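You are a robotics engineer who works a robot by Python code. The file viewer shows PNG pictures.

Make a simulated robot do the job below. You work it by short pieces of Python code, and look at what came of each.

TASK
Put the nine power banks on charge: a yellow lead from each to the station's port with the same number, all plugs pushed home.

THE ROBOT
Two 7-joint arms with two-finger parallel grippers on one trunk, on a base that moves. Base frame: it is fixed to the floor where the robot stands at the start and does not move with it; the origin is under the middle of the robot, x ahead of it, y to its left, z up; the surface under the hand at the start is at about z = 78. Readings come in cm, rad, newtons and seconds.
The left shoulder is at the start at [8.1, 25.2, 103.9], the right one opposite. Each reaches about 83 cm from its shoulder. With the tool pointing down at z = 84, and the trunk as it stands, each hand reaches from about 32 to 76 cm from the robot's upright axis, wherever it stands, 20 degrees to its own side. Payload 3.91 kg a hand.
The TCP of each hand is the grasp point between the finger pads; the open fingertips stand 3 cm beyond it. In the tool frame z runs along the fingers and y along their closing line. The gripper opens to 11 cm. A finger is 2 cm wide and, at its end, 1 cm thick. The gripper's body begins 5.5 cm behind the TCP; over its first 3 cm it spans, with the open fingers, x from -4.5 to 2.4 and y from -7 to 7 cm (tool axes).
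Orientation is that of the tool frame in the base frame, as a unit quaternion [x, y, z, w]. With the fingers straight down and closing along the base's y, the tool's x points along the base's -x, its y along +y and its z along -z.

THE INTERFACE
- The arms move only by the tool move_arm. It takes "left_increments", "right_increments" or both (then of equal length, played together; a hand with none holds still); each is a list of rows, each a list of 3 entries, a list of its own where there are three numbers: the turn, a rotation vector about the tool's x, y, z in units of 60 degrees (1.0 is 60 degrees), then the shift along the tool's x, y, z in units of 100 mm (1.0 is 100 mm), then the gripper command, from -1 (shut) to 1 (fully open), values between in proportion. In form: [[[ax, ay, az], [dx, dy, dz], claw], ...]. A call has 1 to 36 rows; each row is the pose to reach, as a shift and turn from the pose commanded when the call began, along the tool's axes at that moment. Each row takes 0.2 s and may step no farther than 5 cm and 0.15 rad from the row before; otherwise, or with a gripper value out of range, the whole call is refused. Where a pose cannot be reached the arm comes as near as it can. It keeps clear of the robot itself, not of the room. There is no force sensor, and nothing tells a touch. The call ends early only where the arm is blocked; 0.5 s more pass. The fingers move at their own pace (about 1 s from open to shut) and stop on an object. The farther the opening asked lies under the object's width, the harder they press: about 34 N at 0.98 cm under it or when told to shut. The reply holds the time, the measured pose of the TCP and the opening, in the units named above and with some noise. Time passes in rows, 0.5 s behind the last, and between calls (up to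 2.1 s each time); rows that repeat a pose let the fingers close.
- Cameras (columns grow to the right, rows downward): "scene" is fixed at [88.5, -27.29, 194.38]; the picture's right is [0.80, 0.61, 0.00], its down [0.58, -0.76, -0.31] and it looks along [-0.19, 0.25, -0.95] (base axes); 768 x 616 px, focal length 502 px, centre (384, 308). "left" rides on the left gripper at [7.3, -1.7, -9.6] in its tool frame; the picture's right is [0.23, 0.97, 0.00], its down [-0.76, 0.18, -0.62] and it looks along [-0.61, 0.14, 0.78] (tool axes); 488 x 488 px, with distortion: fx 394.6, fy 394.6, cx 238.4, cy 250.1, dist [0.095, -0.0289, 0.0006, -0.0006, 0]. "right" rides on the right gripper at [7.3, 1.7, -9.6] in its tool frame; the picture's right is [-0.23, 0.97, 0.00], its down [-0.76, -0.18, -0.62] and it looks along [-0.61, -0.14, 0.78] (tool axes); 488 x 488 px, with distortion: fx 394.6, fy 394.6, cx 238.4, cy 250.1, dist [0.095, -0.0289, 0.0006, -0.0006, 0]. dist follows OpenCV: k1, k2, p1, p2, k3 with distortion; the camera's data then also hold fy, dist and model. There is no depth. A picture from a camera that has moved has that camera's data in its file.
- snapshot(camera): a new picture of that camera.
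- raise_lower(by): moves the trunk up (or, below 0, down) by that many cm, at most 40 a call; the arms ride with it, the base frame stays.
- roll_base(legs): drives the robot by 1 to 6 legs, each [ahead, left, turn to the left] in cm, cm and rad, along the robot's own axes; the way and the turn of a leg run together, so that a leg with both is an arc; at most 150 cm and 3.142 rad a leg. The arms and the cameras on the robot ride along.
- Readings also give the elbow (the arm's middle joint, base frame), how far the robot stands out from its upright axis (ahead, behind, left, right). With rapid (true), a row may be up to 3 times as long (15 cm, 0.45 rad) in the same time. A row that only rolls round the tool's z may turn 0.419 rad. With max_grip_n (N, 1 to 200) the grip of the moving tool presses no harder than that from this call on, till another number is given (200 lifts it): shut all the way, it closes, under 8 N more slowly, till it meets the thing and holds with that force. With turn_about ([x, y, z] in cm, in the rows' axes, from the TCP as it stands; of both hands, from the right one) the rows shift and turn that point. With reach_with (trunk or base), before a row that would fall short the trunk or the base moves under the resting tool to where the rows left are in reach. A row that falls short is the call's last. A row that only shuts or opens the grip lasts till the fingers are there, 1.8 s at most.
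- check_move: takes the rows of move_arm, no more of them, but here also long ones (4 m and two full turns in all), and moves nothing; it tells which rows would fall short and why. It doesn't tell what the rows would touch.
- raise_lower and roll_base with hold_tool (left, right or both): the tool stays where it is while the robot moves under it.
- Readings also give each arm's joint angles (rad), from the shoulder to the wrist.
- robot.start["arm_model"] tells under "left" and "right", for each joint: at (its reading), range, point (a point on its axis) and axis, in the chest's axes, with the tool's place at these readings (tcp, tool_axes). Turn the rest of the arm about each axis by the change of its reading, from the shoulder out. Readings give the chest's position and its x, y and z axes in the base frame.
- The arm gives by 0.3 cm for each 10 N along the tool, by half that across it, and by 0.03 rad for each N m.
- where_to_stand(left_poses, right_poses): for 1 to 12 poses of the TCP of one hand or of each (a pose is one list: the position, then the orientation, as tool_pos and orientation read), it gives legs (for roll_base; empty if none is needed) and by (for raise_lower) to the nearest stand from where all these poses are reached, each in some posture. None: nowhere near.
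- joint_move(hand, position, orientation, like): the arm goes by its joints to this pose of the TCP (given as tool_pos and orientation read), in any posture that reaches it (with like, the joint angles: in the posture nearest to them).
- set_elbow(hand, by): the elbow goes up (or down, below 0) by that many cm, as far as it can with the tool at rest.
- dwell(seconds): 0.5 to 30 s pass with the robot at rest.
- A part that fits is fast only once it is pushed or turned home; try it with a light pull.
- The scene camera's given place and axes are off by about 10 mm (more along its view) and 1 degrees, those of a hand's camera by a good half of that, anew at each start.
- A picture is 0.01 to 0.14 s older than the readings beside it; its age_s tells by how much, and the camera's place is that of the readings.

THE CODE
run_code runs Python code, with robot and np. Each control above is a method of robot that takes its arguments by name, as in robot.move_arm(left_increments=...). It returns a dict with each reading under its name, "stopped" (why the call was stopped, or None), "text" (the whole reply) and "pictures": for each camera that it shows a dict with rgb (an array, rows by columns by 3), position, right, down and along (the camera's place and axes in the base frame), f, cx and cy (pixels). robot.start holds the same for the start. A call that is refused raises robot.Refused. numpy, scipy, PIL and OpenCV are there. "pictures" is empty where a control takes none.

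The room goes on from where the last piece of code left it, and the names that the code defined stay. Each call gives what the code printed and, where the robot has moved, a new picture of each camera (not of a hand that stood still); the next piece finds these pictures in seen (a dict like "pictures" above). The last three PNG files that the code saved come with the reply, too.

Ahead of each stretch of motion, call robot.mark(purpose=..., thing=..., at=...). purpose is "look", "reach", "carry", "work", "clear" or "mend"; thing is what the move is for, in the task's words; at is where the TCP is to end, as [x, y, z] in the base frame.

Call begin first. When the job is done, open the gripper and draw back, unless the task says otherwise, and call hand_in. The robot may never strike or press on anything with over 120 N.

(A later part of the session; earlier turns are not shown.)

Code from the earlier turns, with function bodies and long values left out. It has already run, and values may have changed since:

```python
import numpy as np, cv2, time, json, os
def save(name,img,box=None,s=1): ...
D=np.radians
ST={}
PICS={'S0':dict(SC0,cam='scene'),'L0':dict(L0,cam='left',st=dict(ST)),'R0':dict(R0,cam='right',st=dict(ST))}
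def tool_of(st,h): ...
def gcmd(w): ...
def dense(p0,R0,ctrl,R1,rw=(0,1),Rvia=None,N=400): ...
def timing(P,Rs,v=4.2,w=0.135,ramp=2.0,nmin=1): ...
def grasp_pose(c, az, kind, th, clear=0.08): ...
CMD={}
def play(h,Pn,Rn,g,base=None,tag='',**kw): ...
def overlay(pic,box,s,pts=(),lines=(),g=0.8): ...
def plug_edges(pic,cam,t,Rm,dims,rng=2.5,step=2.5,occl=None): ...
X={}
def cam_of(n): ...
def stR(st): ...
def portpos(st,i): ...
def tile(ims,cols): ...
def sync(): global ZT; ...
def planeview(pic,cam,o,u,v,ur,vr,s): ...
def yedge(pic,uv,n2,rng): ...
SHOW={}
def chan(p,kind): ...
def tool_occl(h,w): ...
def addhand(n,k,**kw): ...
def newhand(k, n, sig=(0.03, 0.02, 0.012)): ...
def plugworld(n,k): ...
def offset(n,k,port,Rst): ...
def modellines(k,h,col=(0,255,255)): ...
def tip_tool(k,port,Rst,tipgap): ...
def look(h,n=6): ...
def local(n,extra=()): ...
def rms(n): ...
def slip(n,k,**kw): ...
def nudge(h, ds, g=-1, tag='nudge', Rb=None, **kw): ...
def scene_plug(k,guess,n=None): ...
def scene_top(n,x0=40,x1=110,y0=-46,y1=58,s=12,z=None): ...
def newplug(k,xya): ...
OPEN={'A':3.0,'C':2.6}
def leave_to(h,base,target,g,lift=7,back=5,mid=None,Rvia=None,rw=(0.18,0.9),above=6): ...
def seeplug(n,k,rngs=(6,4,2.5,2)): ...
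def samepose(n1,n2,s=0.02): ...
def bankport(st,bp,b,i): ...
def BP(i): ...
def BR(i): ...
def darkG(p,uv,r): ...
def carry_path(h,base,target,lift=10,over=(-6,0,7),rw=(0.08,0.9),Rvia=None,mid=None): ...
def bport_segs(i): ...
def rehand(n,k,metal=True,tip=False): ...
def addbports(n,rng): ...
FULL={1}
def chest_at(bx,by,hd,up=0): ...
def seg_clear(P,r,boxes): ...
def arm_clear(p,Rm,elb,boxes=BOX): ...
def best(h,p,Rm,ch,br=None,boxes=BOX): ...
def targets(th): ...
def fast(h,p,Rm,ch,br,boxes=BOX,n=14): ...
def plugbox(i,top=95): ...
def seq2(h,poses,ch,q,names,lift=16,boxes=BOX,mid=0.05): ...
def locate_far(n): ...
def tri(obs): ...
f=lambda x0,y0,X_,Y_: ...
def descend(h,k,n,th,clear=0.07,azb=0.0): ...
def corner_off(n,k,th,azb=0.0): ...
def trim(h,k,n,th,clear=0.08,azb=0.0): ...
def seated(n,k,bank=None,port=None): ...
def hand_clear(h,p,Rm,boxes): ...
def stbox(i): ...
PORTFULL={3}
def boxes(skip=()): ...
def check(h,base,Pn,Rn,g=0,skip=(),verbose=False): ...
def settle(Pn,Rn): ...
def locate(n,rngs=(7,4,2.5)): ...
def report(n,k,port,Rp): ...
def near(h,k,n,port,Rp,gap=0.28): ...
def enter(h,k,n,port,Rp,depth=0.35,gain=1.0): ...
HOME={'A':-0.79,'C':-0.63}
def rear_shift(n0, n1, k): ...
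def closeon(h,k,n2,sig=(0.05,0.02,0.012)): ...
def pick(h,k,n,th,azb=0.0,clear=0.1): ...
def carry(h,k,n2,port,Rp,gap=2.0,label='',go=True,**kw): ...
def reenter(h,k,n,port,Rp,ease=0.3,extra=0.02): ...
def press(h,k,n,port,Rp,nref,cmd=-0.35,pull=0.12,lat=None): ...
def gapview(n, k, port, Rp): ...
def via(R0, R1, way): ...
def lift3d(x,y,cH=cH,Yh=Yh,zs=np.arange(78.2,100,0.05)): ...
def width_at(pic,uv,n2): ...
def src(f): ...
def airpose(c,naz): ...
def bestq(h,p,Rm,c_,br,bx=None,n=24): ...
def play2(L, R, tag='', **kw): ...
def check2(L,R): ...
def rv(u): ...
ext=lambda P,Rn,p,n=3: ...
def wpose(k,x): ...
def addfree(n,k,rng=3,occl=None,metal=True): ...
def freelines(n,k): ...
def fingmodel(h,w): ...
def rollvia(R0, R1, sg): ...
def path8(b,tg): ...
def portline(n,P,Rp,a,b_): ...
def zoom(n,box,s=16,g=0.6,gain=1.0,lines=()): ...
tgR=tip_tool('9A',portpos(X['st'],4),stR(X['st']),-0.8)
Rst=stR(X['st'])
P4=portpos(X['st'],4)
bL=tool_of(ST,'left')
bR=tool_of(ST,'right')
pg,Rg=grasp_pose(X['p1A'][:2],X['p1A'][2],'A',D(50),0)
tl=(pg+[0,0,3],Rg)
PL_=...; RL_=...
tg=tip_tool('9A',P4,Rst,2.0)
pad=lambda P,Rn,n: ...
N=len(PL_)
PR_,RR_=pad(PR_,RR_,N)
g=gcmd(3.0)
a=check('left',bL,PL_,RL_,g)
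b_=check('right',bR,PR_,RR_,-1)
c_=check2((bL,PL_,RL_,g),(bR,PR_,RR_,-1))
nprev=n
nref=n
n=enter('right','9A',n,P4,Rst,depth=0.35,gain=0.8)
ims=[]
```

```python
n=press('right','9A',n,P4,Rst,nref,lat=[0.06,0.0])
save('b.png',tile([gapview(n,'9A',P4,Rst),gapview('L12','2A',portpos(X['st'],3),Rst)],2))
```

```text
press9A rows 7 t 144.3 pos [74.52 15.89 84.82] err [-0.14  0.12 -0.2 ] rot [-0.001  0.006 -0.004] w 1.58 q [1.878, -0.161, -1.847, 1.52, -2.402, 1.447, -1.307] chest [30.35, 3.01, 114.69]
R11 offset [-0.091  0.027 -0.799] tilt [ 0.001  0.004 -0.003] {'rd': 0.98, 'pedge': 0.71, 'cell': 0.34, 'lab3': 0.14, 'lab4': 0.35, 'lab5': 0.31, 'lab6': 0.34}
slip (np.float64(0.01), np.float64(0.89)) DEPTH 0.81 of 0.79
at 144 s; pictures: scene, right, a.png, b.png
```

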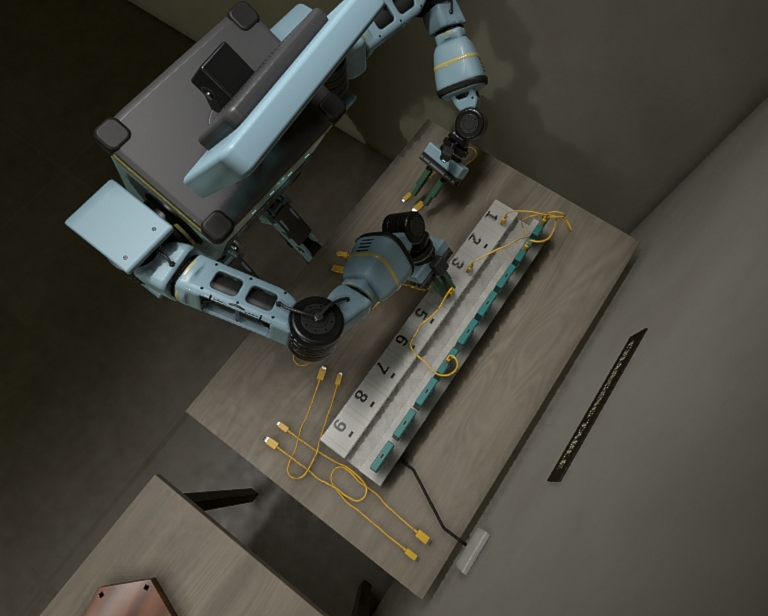

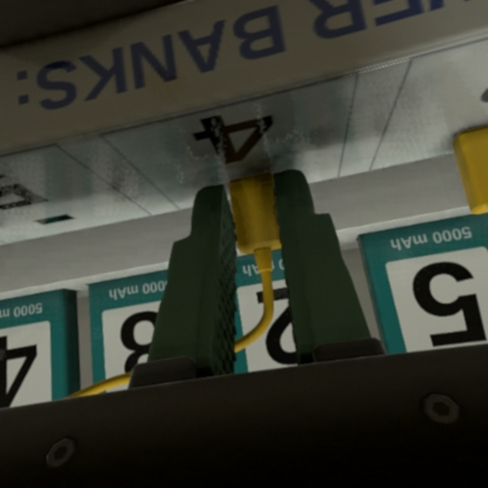

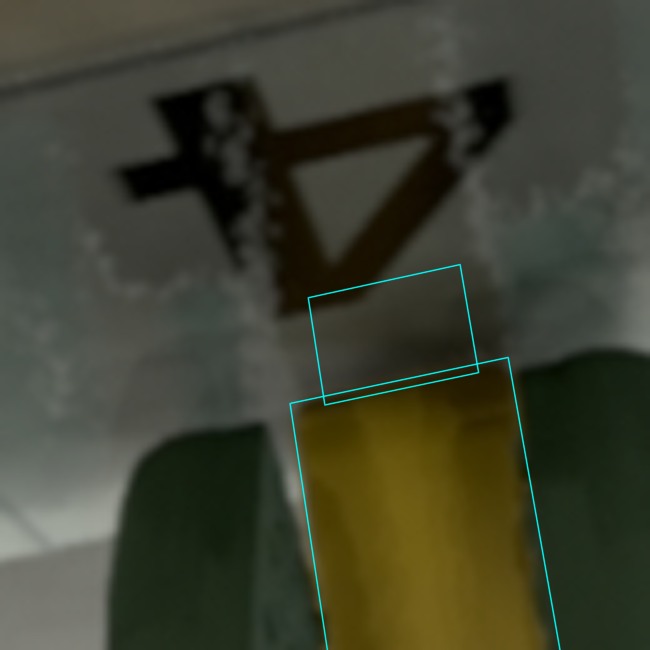

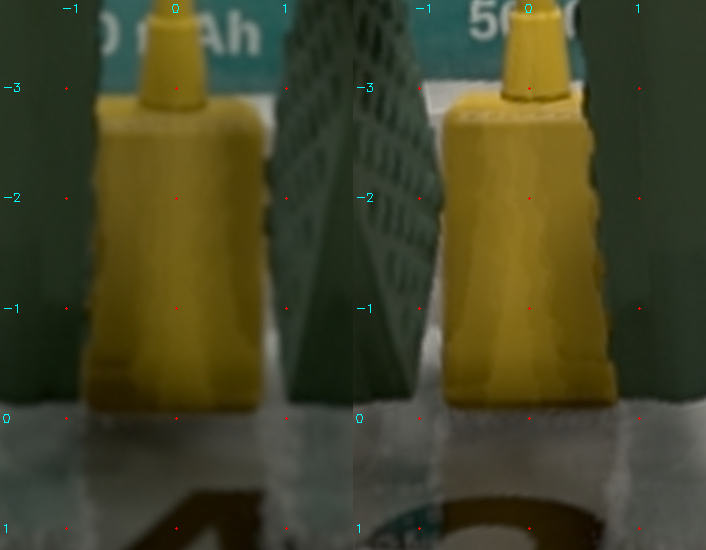

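```python
PORTFULL.add(4); seated(n,'9A',port=4)
def goplug(h,k,th,label,lift=7,back=5,mid=None,Rvia=None,skip=(),azb=0.0,go=True,hgt=3.0,rw=(0.18,0.9)):
    sync(); pg,Rg=grasp_pose(X['p'+k][:2],X['p'+k][2]+azb,k[1],th,0); b=CMD[h]; g=gcmd(OPEN[k[1]])
    Pn,Rn=leave_to(h,b,(pg+[0,0,hgt],Rg),0,lift,back,mid,Rvia(b[1],Rg) if Rvia else None,rw)
    ok=check(h,b,Pn,Rn,g,skip=skip)
    if not(go and ok): print(Pn.round(1)); print('not moved'); return None
    robot.mark(purpose='reach',thing=label,at=[float(v) for v in pg])
    play(h,Pn,Rn,g,base=b,tag='pre'+k); return True
goplug('right','5A',D(50),"large plug of the lead for power bank 8",lift=6,mid=[58,2,97],skip=[('P',4)],go=False)
```

```text
rows 20 sim err 0.00 margins [0.99 0.24 0.72 0.27 0.46 0.4  1.5 ] end q [ 1.4   1.13 -1.33  1.88 -1.02  1.11 -1.5 ] elbow [ 46. -51. 104.]
 clear arm 9.4 (row 19) hand 3.7 (row 19) tips [0, 0, 2, 4, 5, 7, 8, 9, 9, 10, 10, 10, 10, 9, 9, 8, 7, 5, 3, 2]
  every row is in reach
[[ 74.7  15.8  85. ]
 [ 74.1  15.7  85.8]
 [ 72.3  15.3  88.2]
 [ 70.1  13.5  90.5]
 [ 68.6  11.4  91.8]
 [ 67.4   9.1  92.6]
 [ 66.4   6.8  93.1]
 [ 65.6   4.3  93.4]
 [ 64.9   1.8  93.5]
 [ 64.4  -0.8  93.4]
 [ 64.   -3.3  93.2]
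 [ 63.7  -5.9  92.8]
 [ 63.5  -8.4  92.3]
 [ 63.5 -10.8  91.7]
 [ 63.5 -13.   90.8]
 [ 63.7 -15.2  89.8]
 [ 63.9 -17.   88.6]
 [ 64.1 -18.6  87. ]
 [ 64.3 -19.4  84.9]
 [ 64.3 -19.4  83.9]]
not moved
at 144 s; pictures: scene
```

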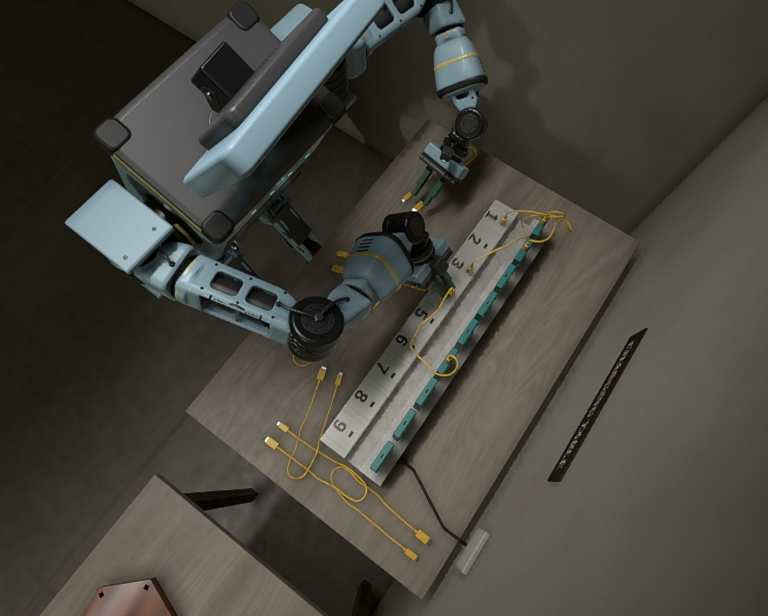

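```python
goplug('right','5A',D(50),"large plug of the lead for power bank 8",lift=6,mid=[58,2,97],skip=[('P',4)])
n=look('left'); seeplug(n,'1A')
robot.mark(purpose='reach',thing="large plug of the lead for power bank 2",at=[float(v) for v in grasp_pose(X['p1A'][:2],X['p1A'][2],'A',D(50))[0]])
n2=pick('left','1A',n,D(50))
```

```text
rows 20 sim err 0.00 margins [0.99 0.24 0.72 0.27 0.46 0.4  1.5 ] end q [ 1.4   1.13 -1.33  1.88 -1.02  1.11 -1.5 ] elbow [ 46. -51. 104.]
 clear arm 9.4 (row 19) hand 3.7 (row 19) tips [0, 0, 2, 4, 5, 7, 8, 9, 9, 10, 10, 10, 10, 9, 9, 8, 7, 5, 3, 2]
  every row is in reach
pre5A rows 20 t 149.0 pos [ 63.94 -19.37  83.86] err [-0.36  0.04 -0.03] rot [-0.003 -0.003 -0.003] w 3.08 q [1.257, 1.115, -1.148, 1.888, -1.091, 1.164, -1.457] chest [30.3, 2.97, 114.72]
L66 1A [55.984 32.616] az -98.0 74 {'rd': 0.74, 'plug': 0.57}
down1A rows 6 t 150.3 pos [56.47 34.76 81.01] err [0.2  0.08 0.02] rot [-0.001  0.004 -0.003] w 2.98 q [1.96, 1.508, -2.185, 2.012, 2.354, -0.853, 1.309] chest [30.29, 2.97, 114.71]
L67 1A [55.984 32.615] az -98.0 90 {'rd': 0.93, 'plug': 0.2}
corner off (along, across, up) [0.037 0.063 0.166] rot [-0.002  0.004 -0.001] elbow [36.83, 61.16, 111.95]
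shut1A t 150.9 w 1.54 [56.47, 34.76, 81.03]
raw in-hand [-0.58   0.064  3.165] [0.004 0.    0.001]
in hand [-0.01   0.002  0.008 -0.002  0.003 -0.006] [-0.58  -0.002  3.152] {'hand': 0.52}
at 151 s; pictures: scene, right, left, a.png
```

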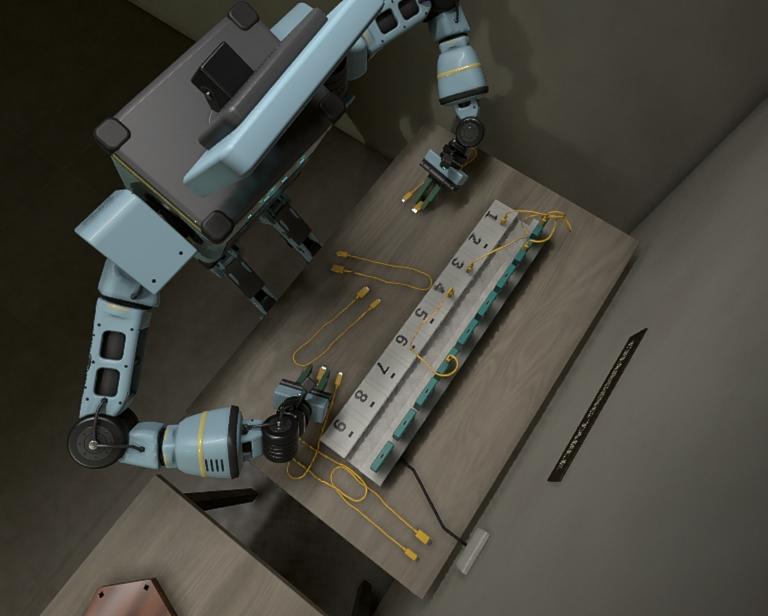

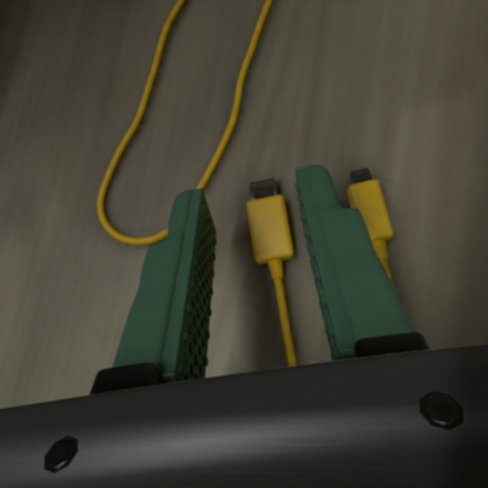

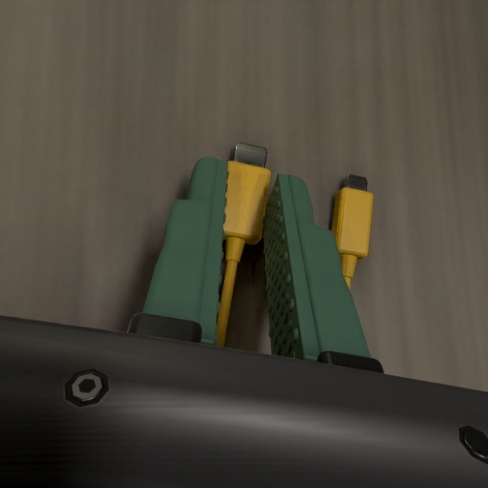

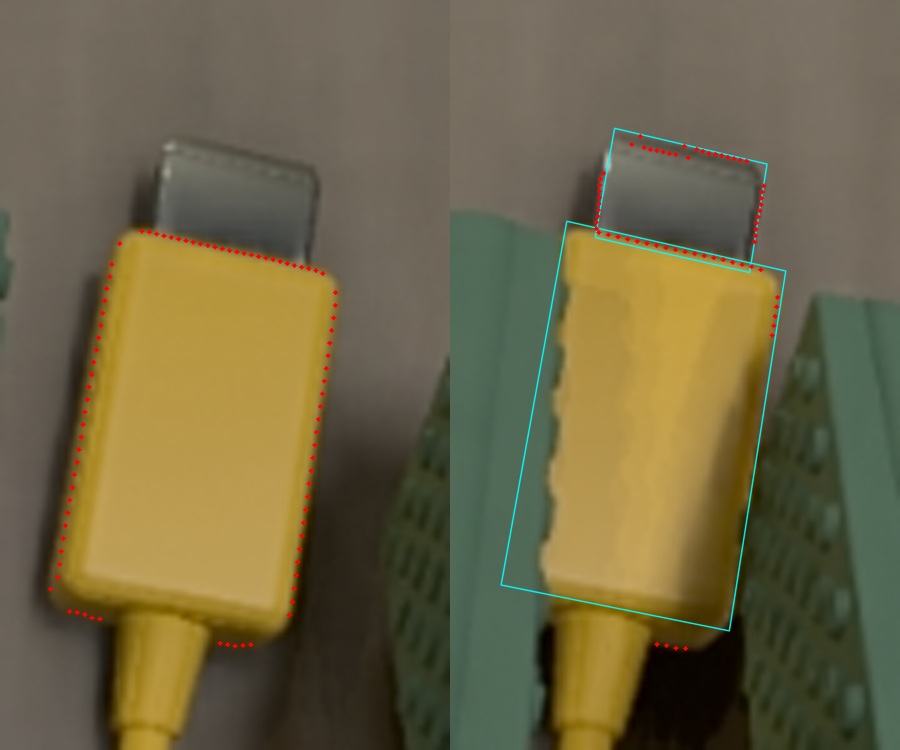

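```python
Rst=stR(X['st']); P2=portpos(X['st'],2)
n=carry('left','1A',n2,P2,Rst,gap=2.0,label="large plug of the lead for power bank 2 to port 2",lift=10,over=(-6,0,7))
```

```text
rows 19 sim err 0.00 margins [0.85 1.   0.42 0.19 0.53 0.84 1.4 ] end q [ 1.91  1.17 -1.84  2.29  0.56 -1.12  1.44] elbow [ 48.  58. 111.]
 clear arm 10.1 (row 0) hand 4.0 (row 0) tips [1, 3, 5, 7, 8, 8, 9, 8, 8, 7, 6, 5, 5, 5, 4, 4, 3, 1, 1]
  every row is in reach
carry1A rows 19 t 154.9 pos [74.1  31.9  87.86] err [-0.06  0.12  0.11] rot [-0.005  0.003  0.003] w 1.54 q [2.004, 1.161, -1.969, 2.278, 0.55, -1.084, 1.491] chest [30.28, 2.98, 115.14]
([31, 82, 15, 10, 59], [9])
slip [-0.006  0.035  0.002 -0.    -0.     0.002]
L69 offset [-0.009  0.118  2.   ] tilt [-0.005  0.003  0.003] {'rd': 0.57, 'pedge': 0.34, 'cell': 0.5, 'lab1': 0.4, 'lab2': 0.23, 'lab3': 0.28, 'bpe3': 0.62}
at 155 s; pictures: scene, left, a.png
```

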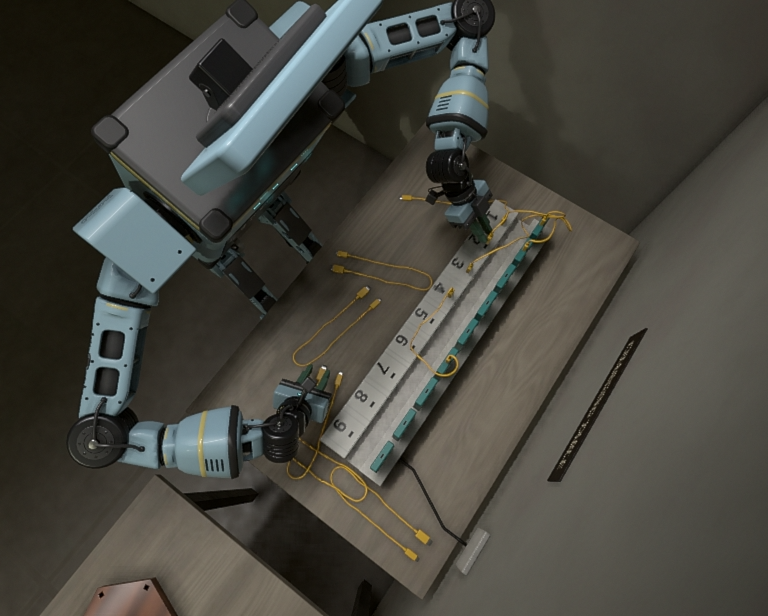

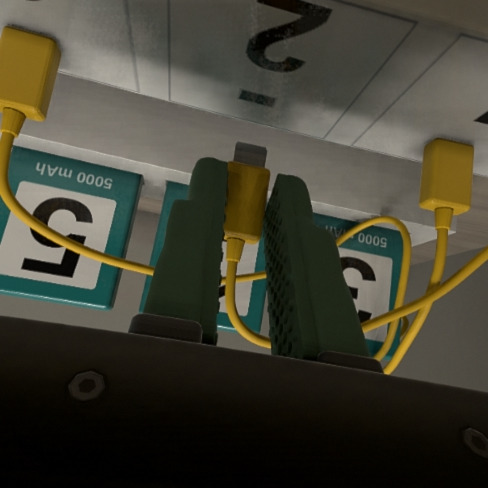

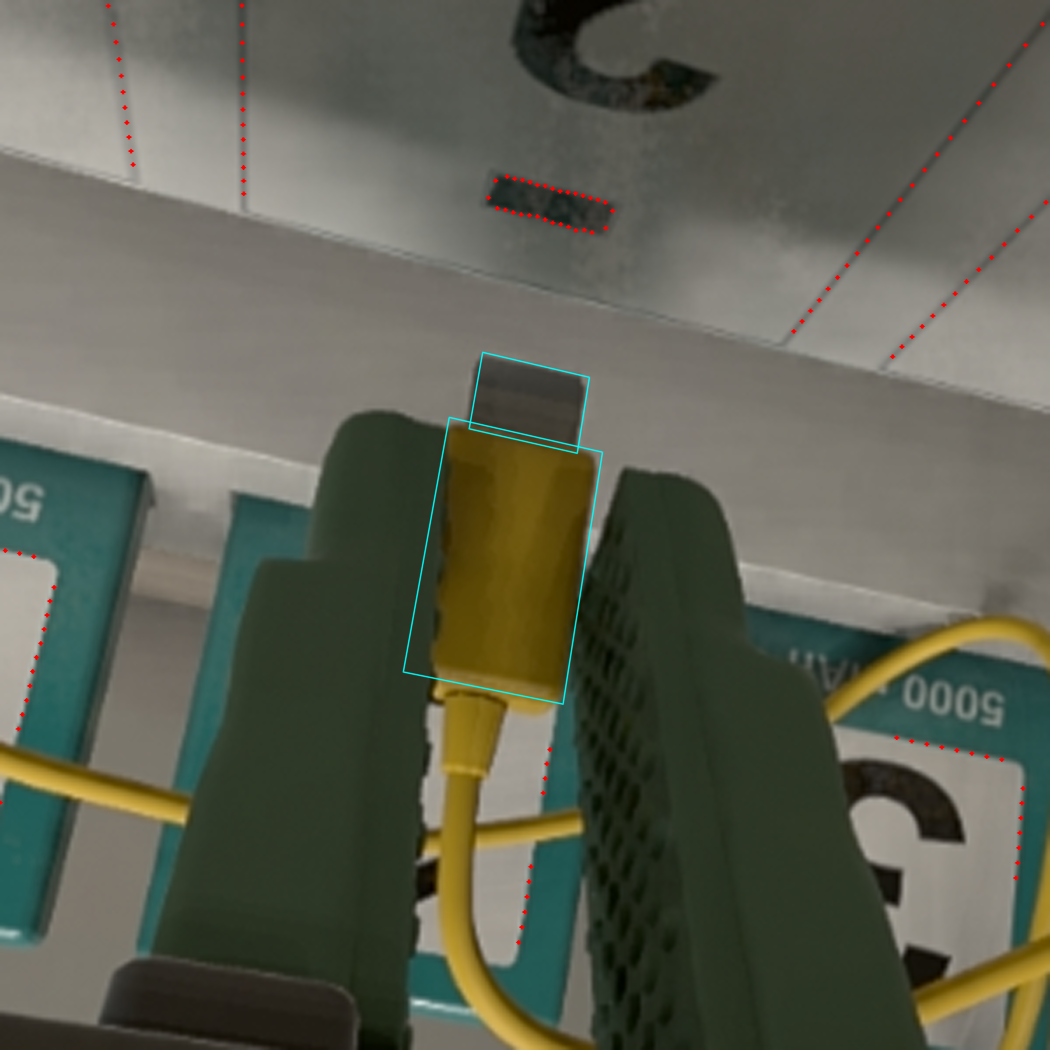

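```python
def insert(h,k,n,port,Rp,label,gain=0.8,refit=True):
    if refit: rehand(n,k,metal=True,tip=False); print('hand',X['h'+k],rms(n).get('hand'))
    robot.mark(purpose='work',thing=label,at=[float(v) for v in tip_tool(k,port,Rp,HOME[k[1]])[0]])
    n0=n; n=near(h,k,n,port,Rp); G_['nref']=n; o,_=offset(n,k,port,Rp)
    box=(210,115,295,215) if h=='left' else (210,130,295,230)
    ims=[overlay(PICS[n0],box,6,[(SHOW.get(('hand',n0),np.zeros((0,2))),(255,0,0))],modellines(k,h),g=0.6),overlay(PICS[n],box,6,[(v,(255,0,0)) for q,v in SHOW.items() if q[1]==n and q[0]!='hand'],modellines(k,h),g=0.6)]
    if np.abs(o[:2]).max()<0.35 and 0.05<o[2]<0.7:
        n=enter(h,k,n,port,Rp,depth=0.35,gain=gain); o,_=offset(n,k,port,Rp); ims.append(overlay(PICS[n],box,6,[],modellines(k,h),g=0.5))
        if o[2]<=-0.09 and np.abs(o[:2]).max()<0.16:
            n=press(h,k,n,port,Rp,G_['nref']); save('b.png',gapview(n,k,port,Rp))
        else: print('NOT PRESSED')
    else: print('NOT ENTERED')
    save('a.png',tile(ims,3)); return n
G_={}
n=insert('left','1A',n,P2,Rst,"large plug of the lead for power bank 2 into port 2")
```

```text
hand [-0.014  0.027  0.004 -0.002 -0.    -0.006] 0.25
near1A rows 5 t 156.3 pos [74.22 31.96 85.97] err [ 0.07  0.16 -0.04] rot [ 0.    -0.    -0.009] w 1.54 q [1.957, 1.148, -1.977, 2.251, 0.487, -1.063, 1.511] chest [30.28, 2.97, 115.14]
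L70 offset [0.101 0.121 0.311] tilt [-0.001 -0.    -0.006] {'rd': 0.92, 'pedge': 1.35, 'cell': 0.53, 'lab1': 0.68, 'lab2': 0.16, 'lab3': 0.3}
enter1A rows 5 t 157.5 pos [74.27 32.01 85.55] err [0.2 0.3 0.2] rot [-0.    -0.008 -0.007] w 1.54 q [1.937, 1.141, -1.976, 2.246, 0.461, -1.061, 1.525] chest [30.24, 2.96, 115.15]
L71 offset [ 0.066  0.022 -0.17 ] tilt [-0.001 -0.007 -0.006] {'rd': 0.94, 'pedge': 0.58, 'cell': 0.58, 'lab2': 0.26, 'lab3': 0.23}
slip [ 0.039 -0.005  0.011 -0.    -0.002 -0.007]
press1A rows 7 t 159.0 pos [74.18 31.84 84.85] err [ 0.15  0.15 -0.18] rot [-0.002 -0.002 -0.01 ] w 1.54 q [1.972, 1.138, -2.018, 2.25, 0.456, -1.051, 1.545] chest [30.3, 3.01, 114.77]
L72 offset [ 0.002 -0.009 -0.788] tilt [-0.002 -0.004 -0.008] {'rd': 0.75, 'cell': 0.56, 'lab2': 0.42, 'lab3': 0.22, 'pedge': 1.35}
slip (np.float64(0.0), np.float64(0.9)) DEPTH 0.79 of 0.79
at 159 s; pictures: scene, left, b.png, a.png
```

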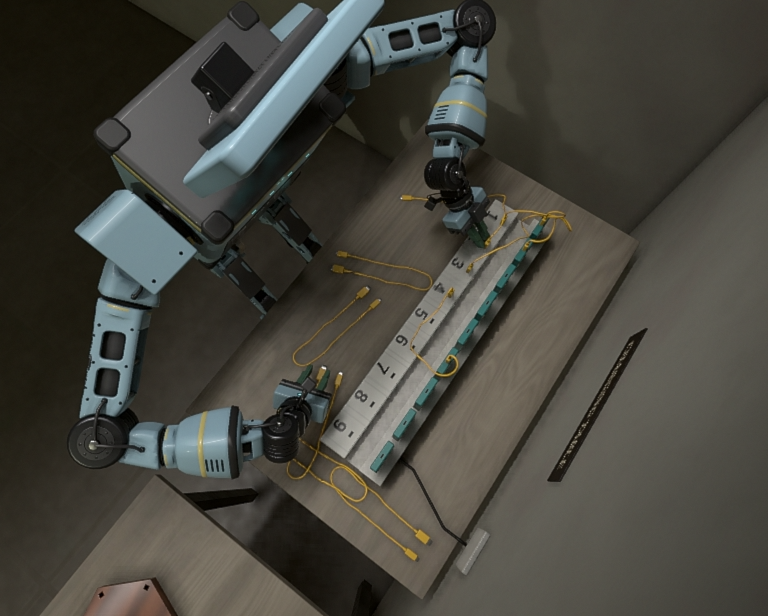

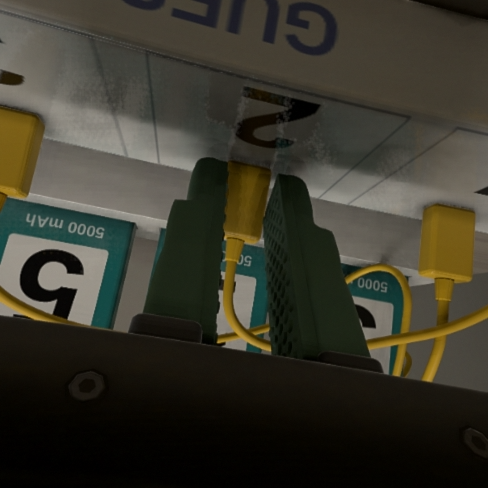

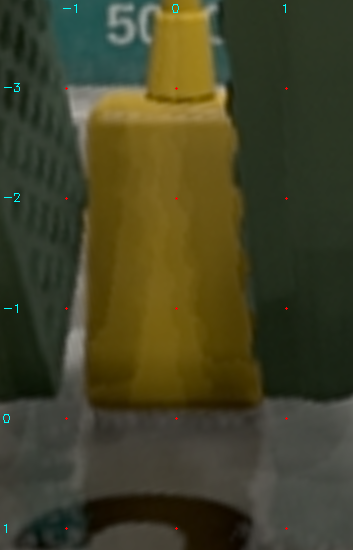

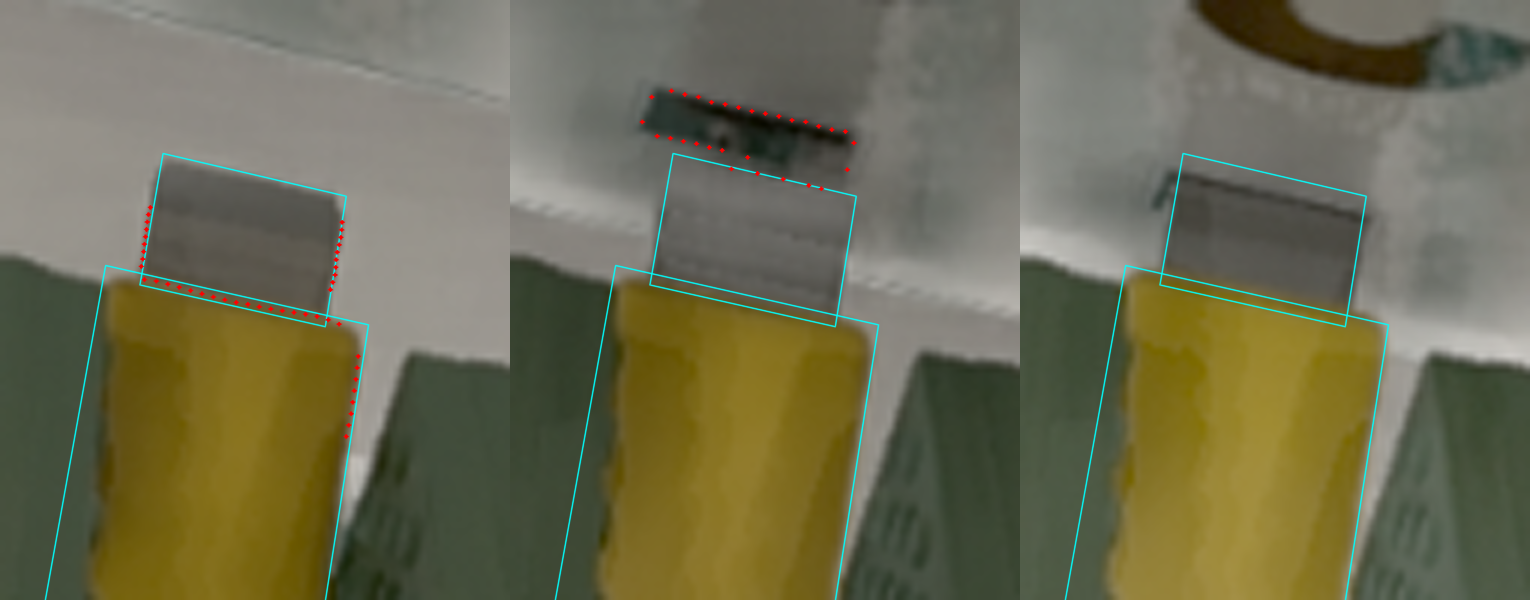

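```python
PORTFULL.add(2); seated(n,'1A',port=2)
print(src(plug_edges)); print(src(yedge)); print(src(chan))
ns=look('scene',8); save('a.png',scene_top(ns,44,92,14,58,24))
```

```text
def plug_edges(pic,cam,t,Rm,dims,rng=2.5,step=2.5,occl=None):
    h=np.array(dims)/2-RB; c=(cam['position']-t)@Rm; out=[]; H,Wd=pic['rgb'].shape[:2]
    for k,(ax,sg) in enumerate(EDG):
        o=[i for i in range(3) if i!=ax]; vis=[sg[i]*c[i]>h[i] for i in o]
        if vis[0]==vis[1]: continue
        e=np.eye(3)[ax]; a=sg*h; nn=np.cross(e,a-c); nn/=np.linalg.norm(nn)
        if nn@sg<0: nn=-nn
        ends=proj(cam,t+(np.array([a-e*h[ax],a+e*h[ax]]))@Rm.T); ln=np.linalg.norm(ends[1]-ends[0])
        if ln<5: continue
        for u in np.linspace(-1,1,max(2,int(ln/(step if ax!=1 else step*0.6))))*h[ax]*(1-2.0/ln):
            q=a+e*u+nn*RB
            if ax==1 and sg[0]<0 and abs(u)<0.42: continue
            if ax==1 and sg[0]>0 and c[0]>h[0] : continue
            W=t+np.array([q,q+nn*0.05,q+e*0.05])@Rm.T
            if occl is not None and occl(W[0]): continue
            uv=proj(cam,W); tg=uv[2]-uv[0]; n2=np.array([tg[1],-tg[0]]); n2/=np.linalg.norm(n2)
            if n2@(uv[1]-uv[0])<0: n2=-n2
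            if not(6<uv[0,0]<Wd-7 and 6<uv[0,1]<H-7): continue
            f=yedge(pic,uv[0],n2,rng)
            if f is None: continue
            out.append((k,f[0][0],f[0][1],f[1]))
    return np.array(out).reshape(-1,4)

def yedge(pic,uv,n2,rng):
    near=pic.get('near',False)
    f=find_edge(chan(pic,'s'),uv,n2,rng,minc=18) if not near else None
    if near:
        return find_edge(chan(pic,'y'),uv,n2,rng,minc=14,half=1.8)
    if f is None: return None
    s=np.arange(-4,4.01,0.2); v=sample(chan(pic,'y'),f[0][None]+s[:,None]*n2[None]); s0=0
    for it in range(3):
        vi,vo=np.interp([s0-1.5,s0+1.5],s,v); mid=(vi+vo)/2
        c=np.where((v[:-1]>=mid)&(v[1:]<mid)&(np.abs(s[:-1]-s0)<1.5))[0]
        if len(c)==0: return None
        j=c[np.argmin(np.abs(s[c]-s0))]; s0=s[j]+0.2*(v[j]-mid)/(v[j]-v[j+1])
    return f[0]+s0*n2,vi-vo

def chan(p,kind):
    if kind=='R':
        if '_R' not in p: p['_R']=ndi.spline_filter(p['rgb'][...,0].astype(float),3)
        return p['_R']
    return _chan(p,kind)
at 159 s; pictures: a.png
```

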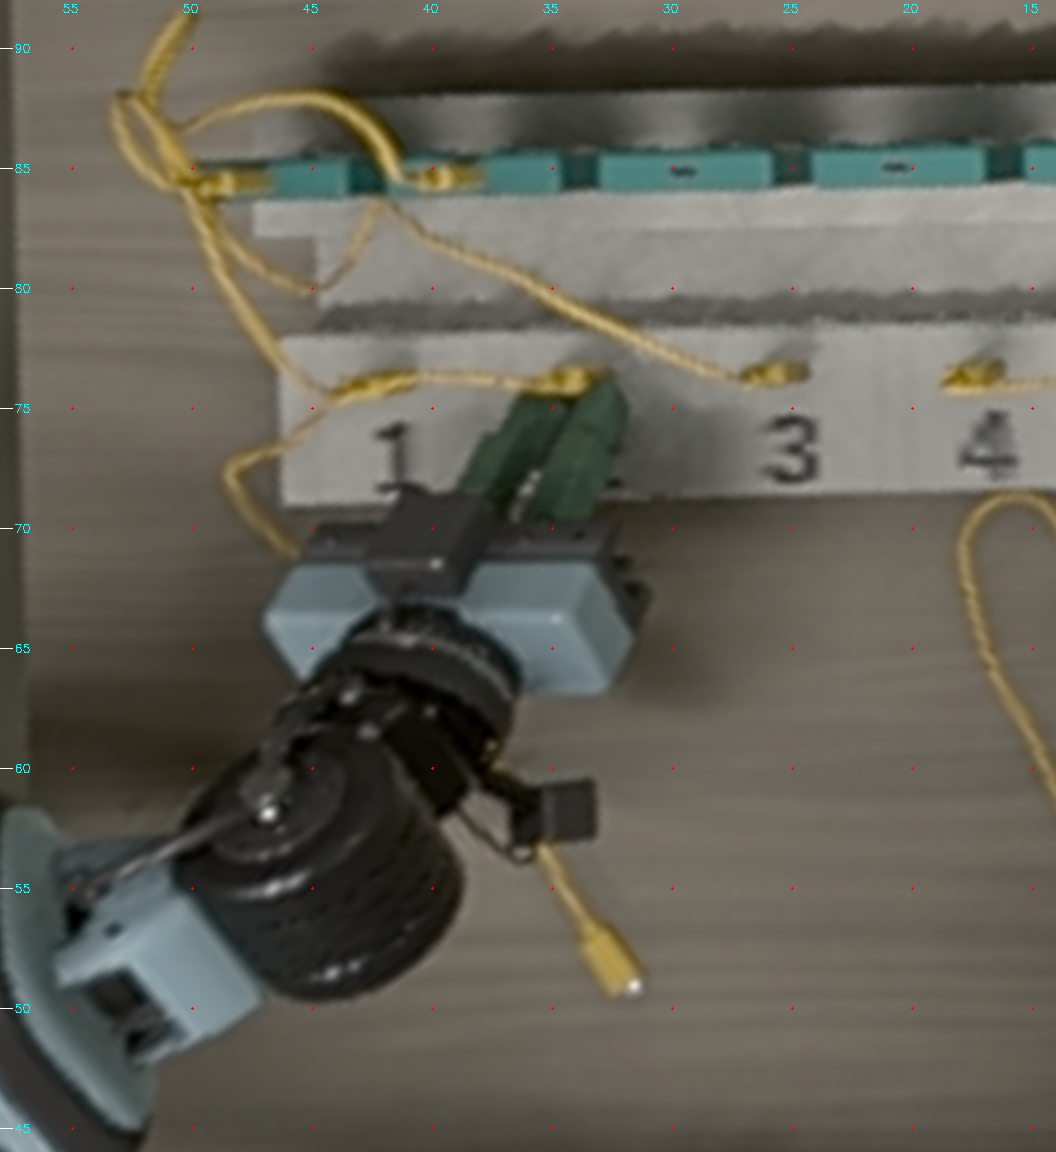

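```python
newplug('1C',[52.0,32.5,D(-147)])
if goplug('left','1C',D(50),"small plug of the lead for power bank 2",lift=5,skip=[('P',2)]):
    n=look('left'); save('a.png',overlay(PICS[n],(160,110,320,310),5))
```

```text
rows 17 sim err 0.00 margins [0.85 1.22 0.57 0.07 0.71 0.55 1.45] end q [ 1.8   1.27 -1.87  1.97  2.14 -1.43  1.1 ] elbow [ 45.  59. 110.]
 clear arm 8.6 (row 16) hand 5.8 (row 16) tips [0, 0, 2, 3, 5, 7, 8, 8, 8, 8, 8, 7, 7, 6, 5, 3, 2]
  every row is in reach
pre1C rows 17 t 163.0 pos [53.62 33.76 83.86] err [-0.09  0.15 -0.03] rot [ 0.003 -0.004 -0.002] w 2.61 q [1.906, 1.253, -2.005, 1.97, 2.159, -1.398, 1.075] chest [30.22, 2.97, 115.05]
at 163 s; pictures: scene, left, a.png
```

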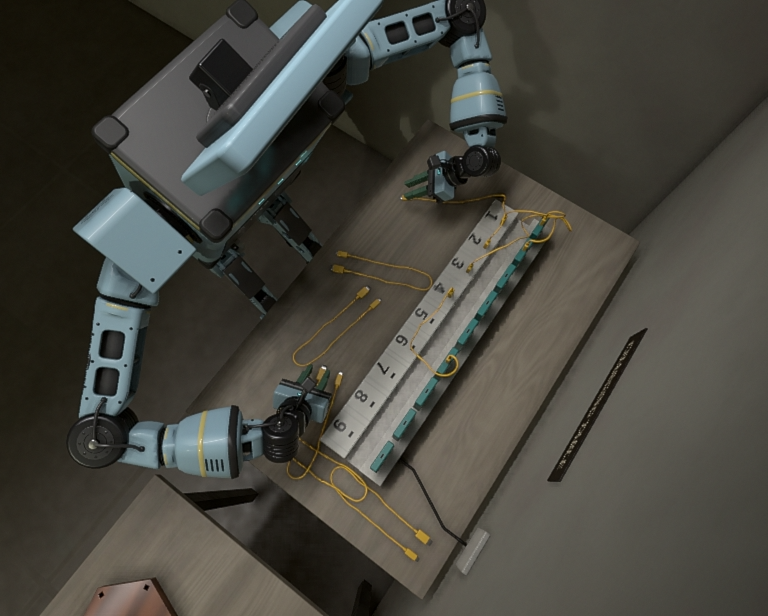

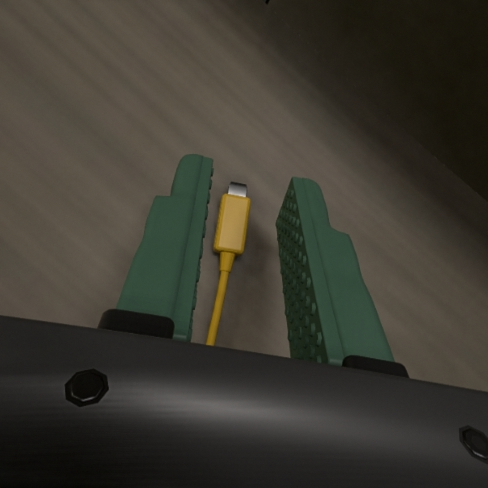

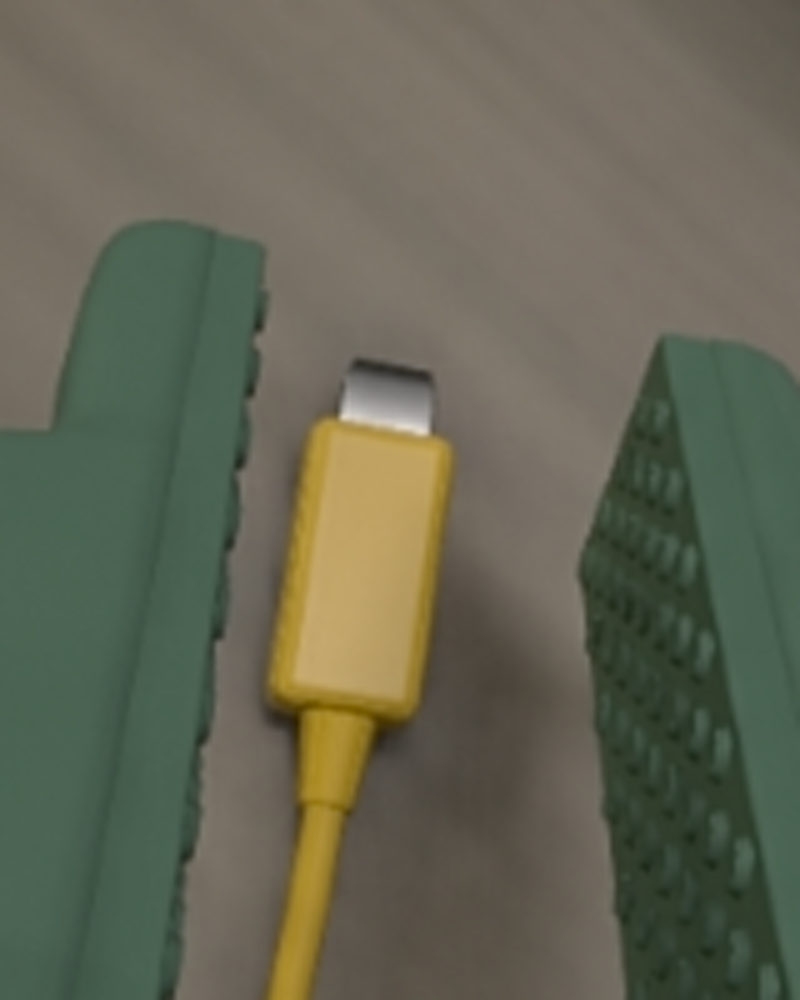

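```python
seeplug(n,'1C')
robot.mark(purpose='reach',thing="small plug of the lead for power bank 2",at=[float(v) for v in grasp_pose(X['p1C'][:2],X['p1C'][2],'C',D(50))[0]])
n2=pick('left','1C',n,D(50)); import shutil; shutil.copy('a.png','c.png')
if 'h1C' in X and 1.05<ST['left_width']<1.3:
    n=carry('left','1C',n2,BP(4),BR(4),gap=2.0,label="small plug of the lead to power bank 2",lift=14,over=(-9,0,7))
```

```text
L73 1C [51.881 32.766] az -146.1 57 {'rd': 0.48, 'plug': 0.45}
down1C rows 6 t 164.5 pos [53.93 33.91 81.16] err [0.36 0.01 0.17] rot [-0.001 -0.003 -0.005] w 2.61 q [1.911, 1.213, -2.084, 1.913, 2.169, -1.335, 1.018] chest [30.28, 2.93, 114.74]
L74 1C [51.883 32.765] az -146.0 71 {'rd': 0.94, 'plug': 0.21}
corner off (along, across, up) [-0.217  0.054  0.165] rot [-0.001 -0.003 -0.005] elbow [46.22, 58.24, 110.77]
shut1C t 165.1 w 1.19 [53.93, 33.91, 81.15]
raw in-hand [-0.479  0.051  3.347] [-0.002 -0.     0.005]
in hand [ 0.01  -0.003  0.002  0.001  0.003 -0.001] [-0.471  0.003  3.353] {'hand': 0.36}
rows 18 sim err 0.00 margins [0.68 1.   0.51 0.44 0.67 0.56 1.44] end q [ 2.18  0.6  -1.83  1.97  0.9  -1.28  1.56] elbow [ 61.  44. 117.]
 clear arm 7.3 (row 0) hand 3.9 (row 0) tips [1, 3, 7, 9, 11, 13, 13, 12, 11, 10, 9, 9, 7, 5, 4, 2, 1, 1]
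  every row is in reach
carry1C rows 18 t 169.2 pos [82.96 16.07 96.02] err [ 0.06  0.15 -0.34] rot [0.    0.008 0.001] w 1.19 q [2.285, 0.567, -1.988, 1.957, 0.932, -1.178, 1.63] chest [30.07, 3.0, 114.99]
([43, 50, 15], [22, 24, 30])
slip [-0.     0.021  0.003  0.    -0.001 -0.003]
L76 offset [0.117 0.137 1.626] tilt [ 0.001  0.006 -0.001] {'rd': 0.78, 'lab3': 0.13, 'lab4': 0.1, 'lab5': 0.18, 'bpe3': 0.13, 'bpe4': 0.18, 'bpe5': 0.18}
at 169 s; pictures: scene, left, c.png, a.png
```

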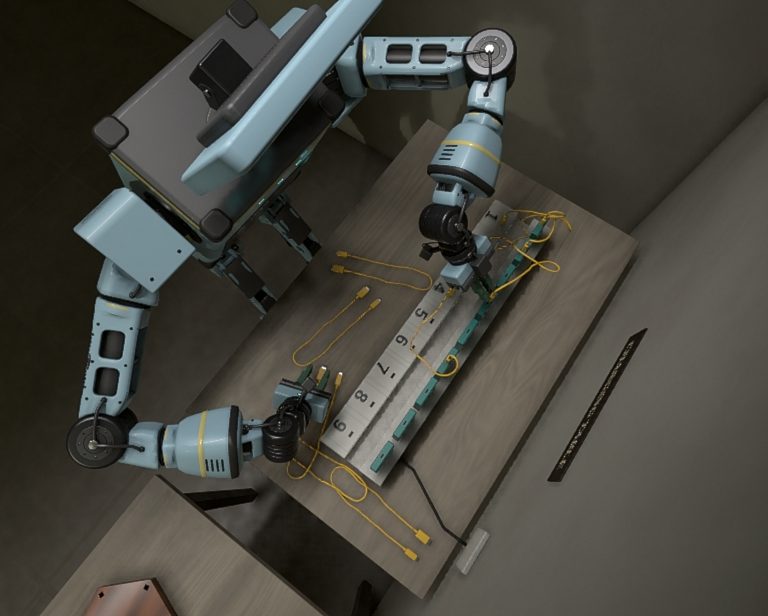

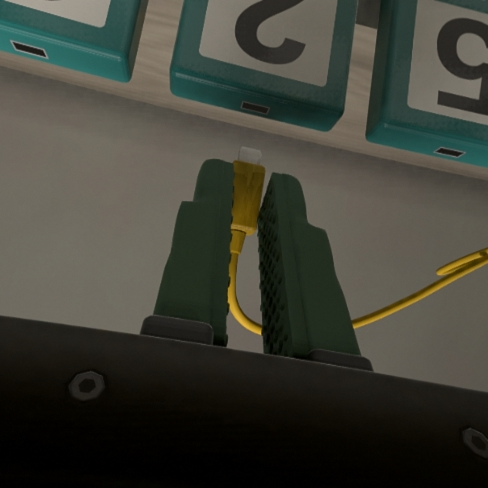

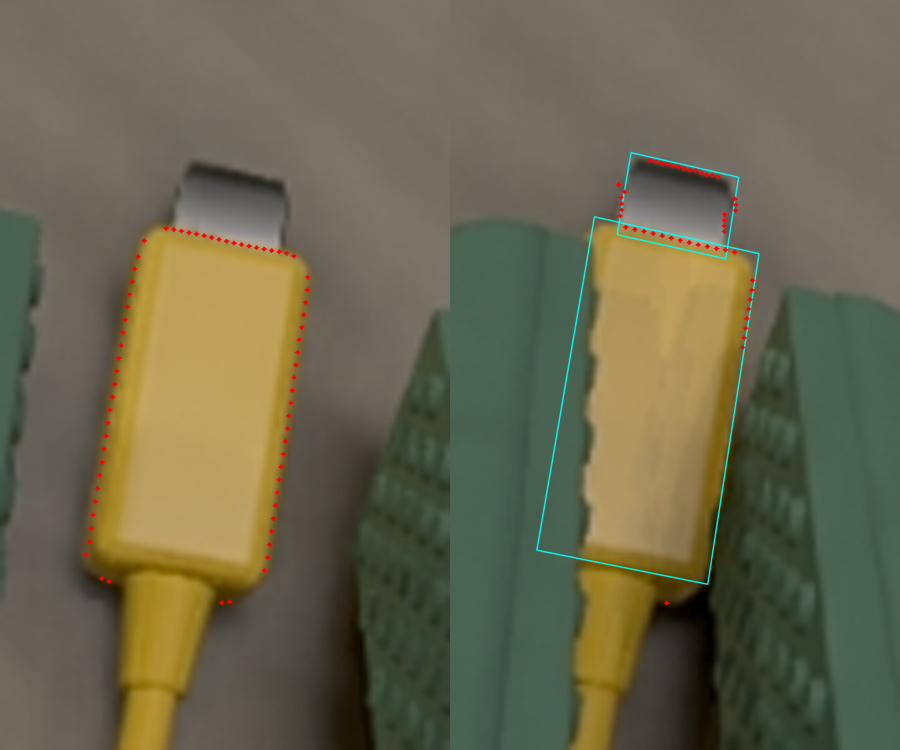

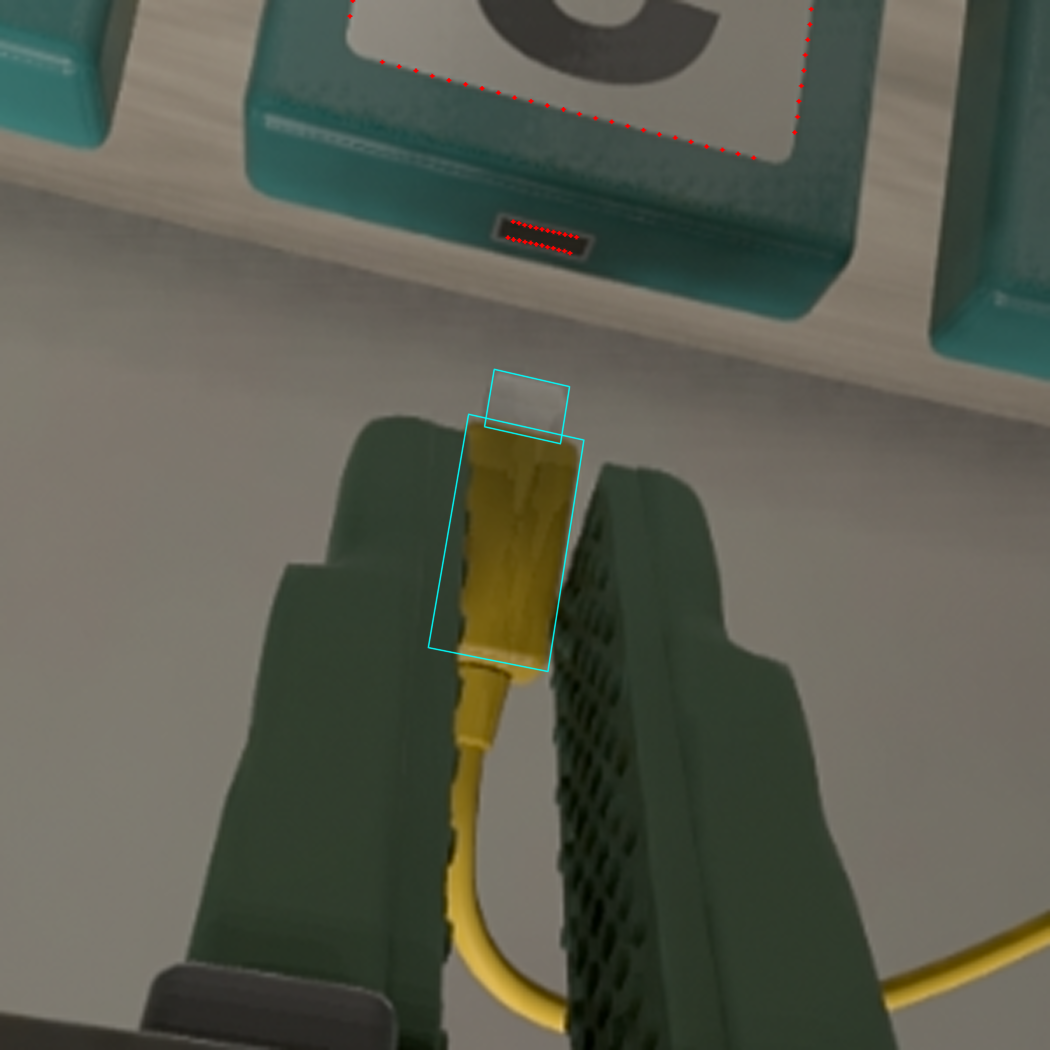

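```python
def insert(h,k,n,port,Rp,label,gain=0.8,refit=True,bank=None):
    if refit: rehand(n,k,metal=True,tip=False); print('hand',X['h'+k],rms(n).get('hand'))
    robot.mark(purpose='work',thing=label,at=[float(v) for v in tip_tool(k,port,Rp,HOME[k[1]])[0]])
    n0=n; n=near(h,k,n,port,Rp); G_['nref']=n; o,_=offset(n,k,port,Rp)
    box=(210,115,295,215) if h=='left' else (210,130,295,230)
    ims=[overlay(PICS[n0],box,6,[(SHOW.get(('hand',n0),np.zeros((0,2))),(255,0,0))],modellines(k,h),g=0.6),overlay(PICS[n],box,6,[(v,(255,0,0)) for q,v in SHOW.items() if q[1]==n and q[0]!='hand'],modellines(k,h),g=0.6)]
    if np.abs(o[:2]).max()<0.35 and 0.05<o[2]<0.7:
        if bank: FULL.add(bank)
        n=enter(h,k,n,port,Rp,depth=0.35,gain=gain); o,_=offset(n,k,port,Rp); ims.append(overlay(PICS[n],box,6,[],modellines(k,h),g=0.5))
        if o[2]<=-0.09 and np.abs(o[:2]).max()<0.16:
            n=press(h,k,n,port,Rp,G_['nref']); save('b.png',gapview(n,k,port,Rp))
        else: print('NOT PRESSED')
    else: print('NOT ENTERED')
    save('a.png',tile(ims,3)); return n
n=look('left'); locate(n); report(n,'1C',BP(4),BR(4))
n=insert('left','1C',n,BP(4),BR(4),"small plug of the lead into power bank 2",gain=0.75,bank=4)
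```

```text
L77 offset [0.117 0.137 1.626] tilt [ 0.001  0.006 -0.001] {'rd': 0.78, 'lab3': 0.13, 'lab4': 0.1, 'lab5': 0.18, 'bpe3': 0.13, 'bpe4': 0.19, 'bpe5': 0.18}
hand [ 0.009  0.015  0.003 -0.    -0.001 -0.002] 0.29
near1C rows 5 t 170.5 pos [82.9  15.91 94.69] err [ 0.   -0.03  0.06] rot [-0.    -0.001 -0.001] w 1.19 q [2.257, 0.562, -1.995, 1.962, 0.881, -1.178, 1.66] chest [30.07, 3.01, 114.98]
L78 offset [ 0.052 -0.032  0.401] tilt [ 0.    -0.003  0.   ] {'rd': 0.59, 'lab3': 0.1, 'lab4': 0.11, 'lab5': 0.11, 'bpe3': 0.14, 'bpe5': 0.08}
enter1C rows 5 t 171.6 pos [82.93 15.95 94.28] err [ 0.07 -0.01  0.4 ] rot [-0.001 -0.006  0.001] w 1.19 q [2.244, 0.56, -1.998, 1.96, 0.864, -1.176, 1.67] chest [30.04, 3.0, 114.99]
L79 offset [ 0.034 -0.024 -0.084] tilt [-0.001 -0.006 -0.   ] {'rd': 0.48, 'lab3': 0.17, 'lab4': 0.48, 'lab5': 0.25, 'bpe3': 0.23, 'bpe5': 0.13}
slip [-0.01   0.003  0.002  0.    -0.    -0.005]
NOT PRESSED
at 172 s; pictures: scene, left, a.png
```

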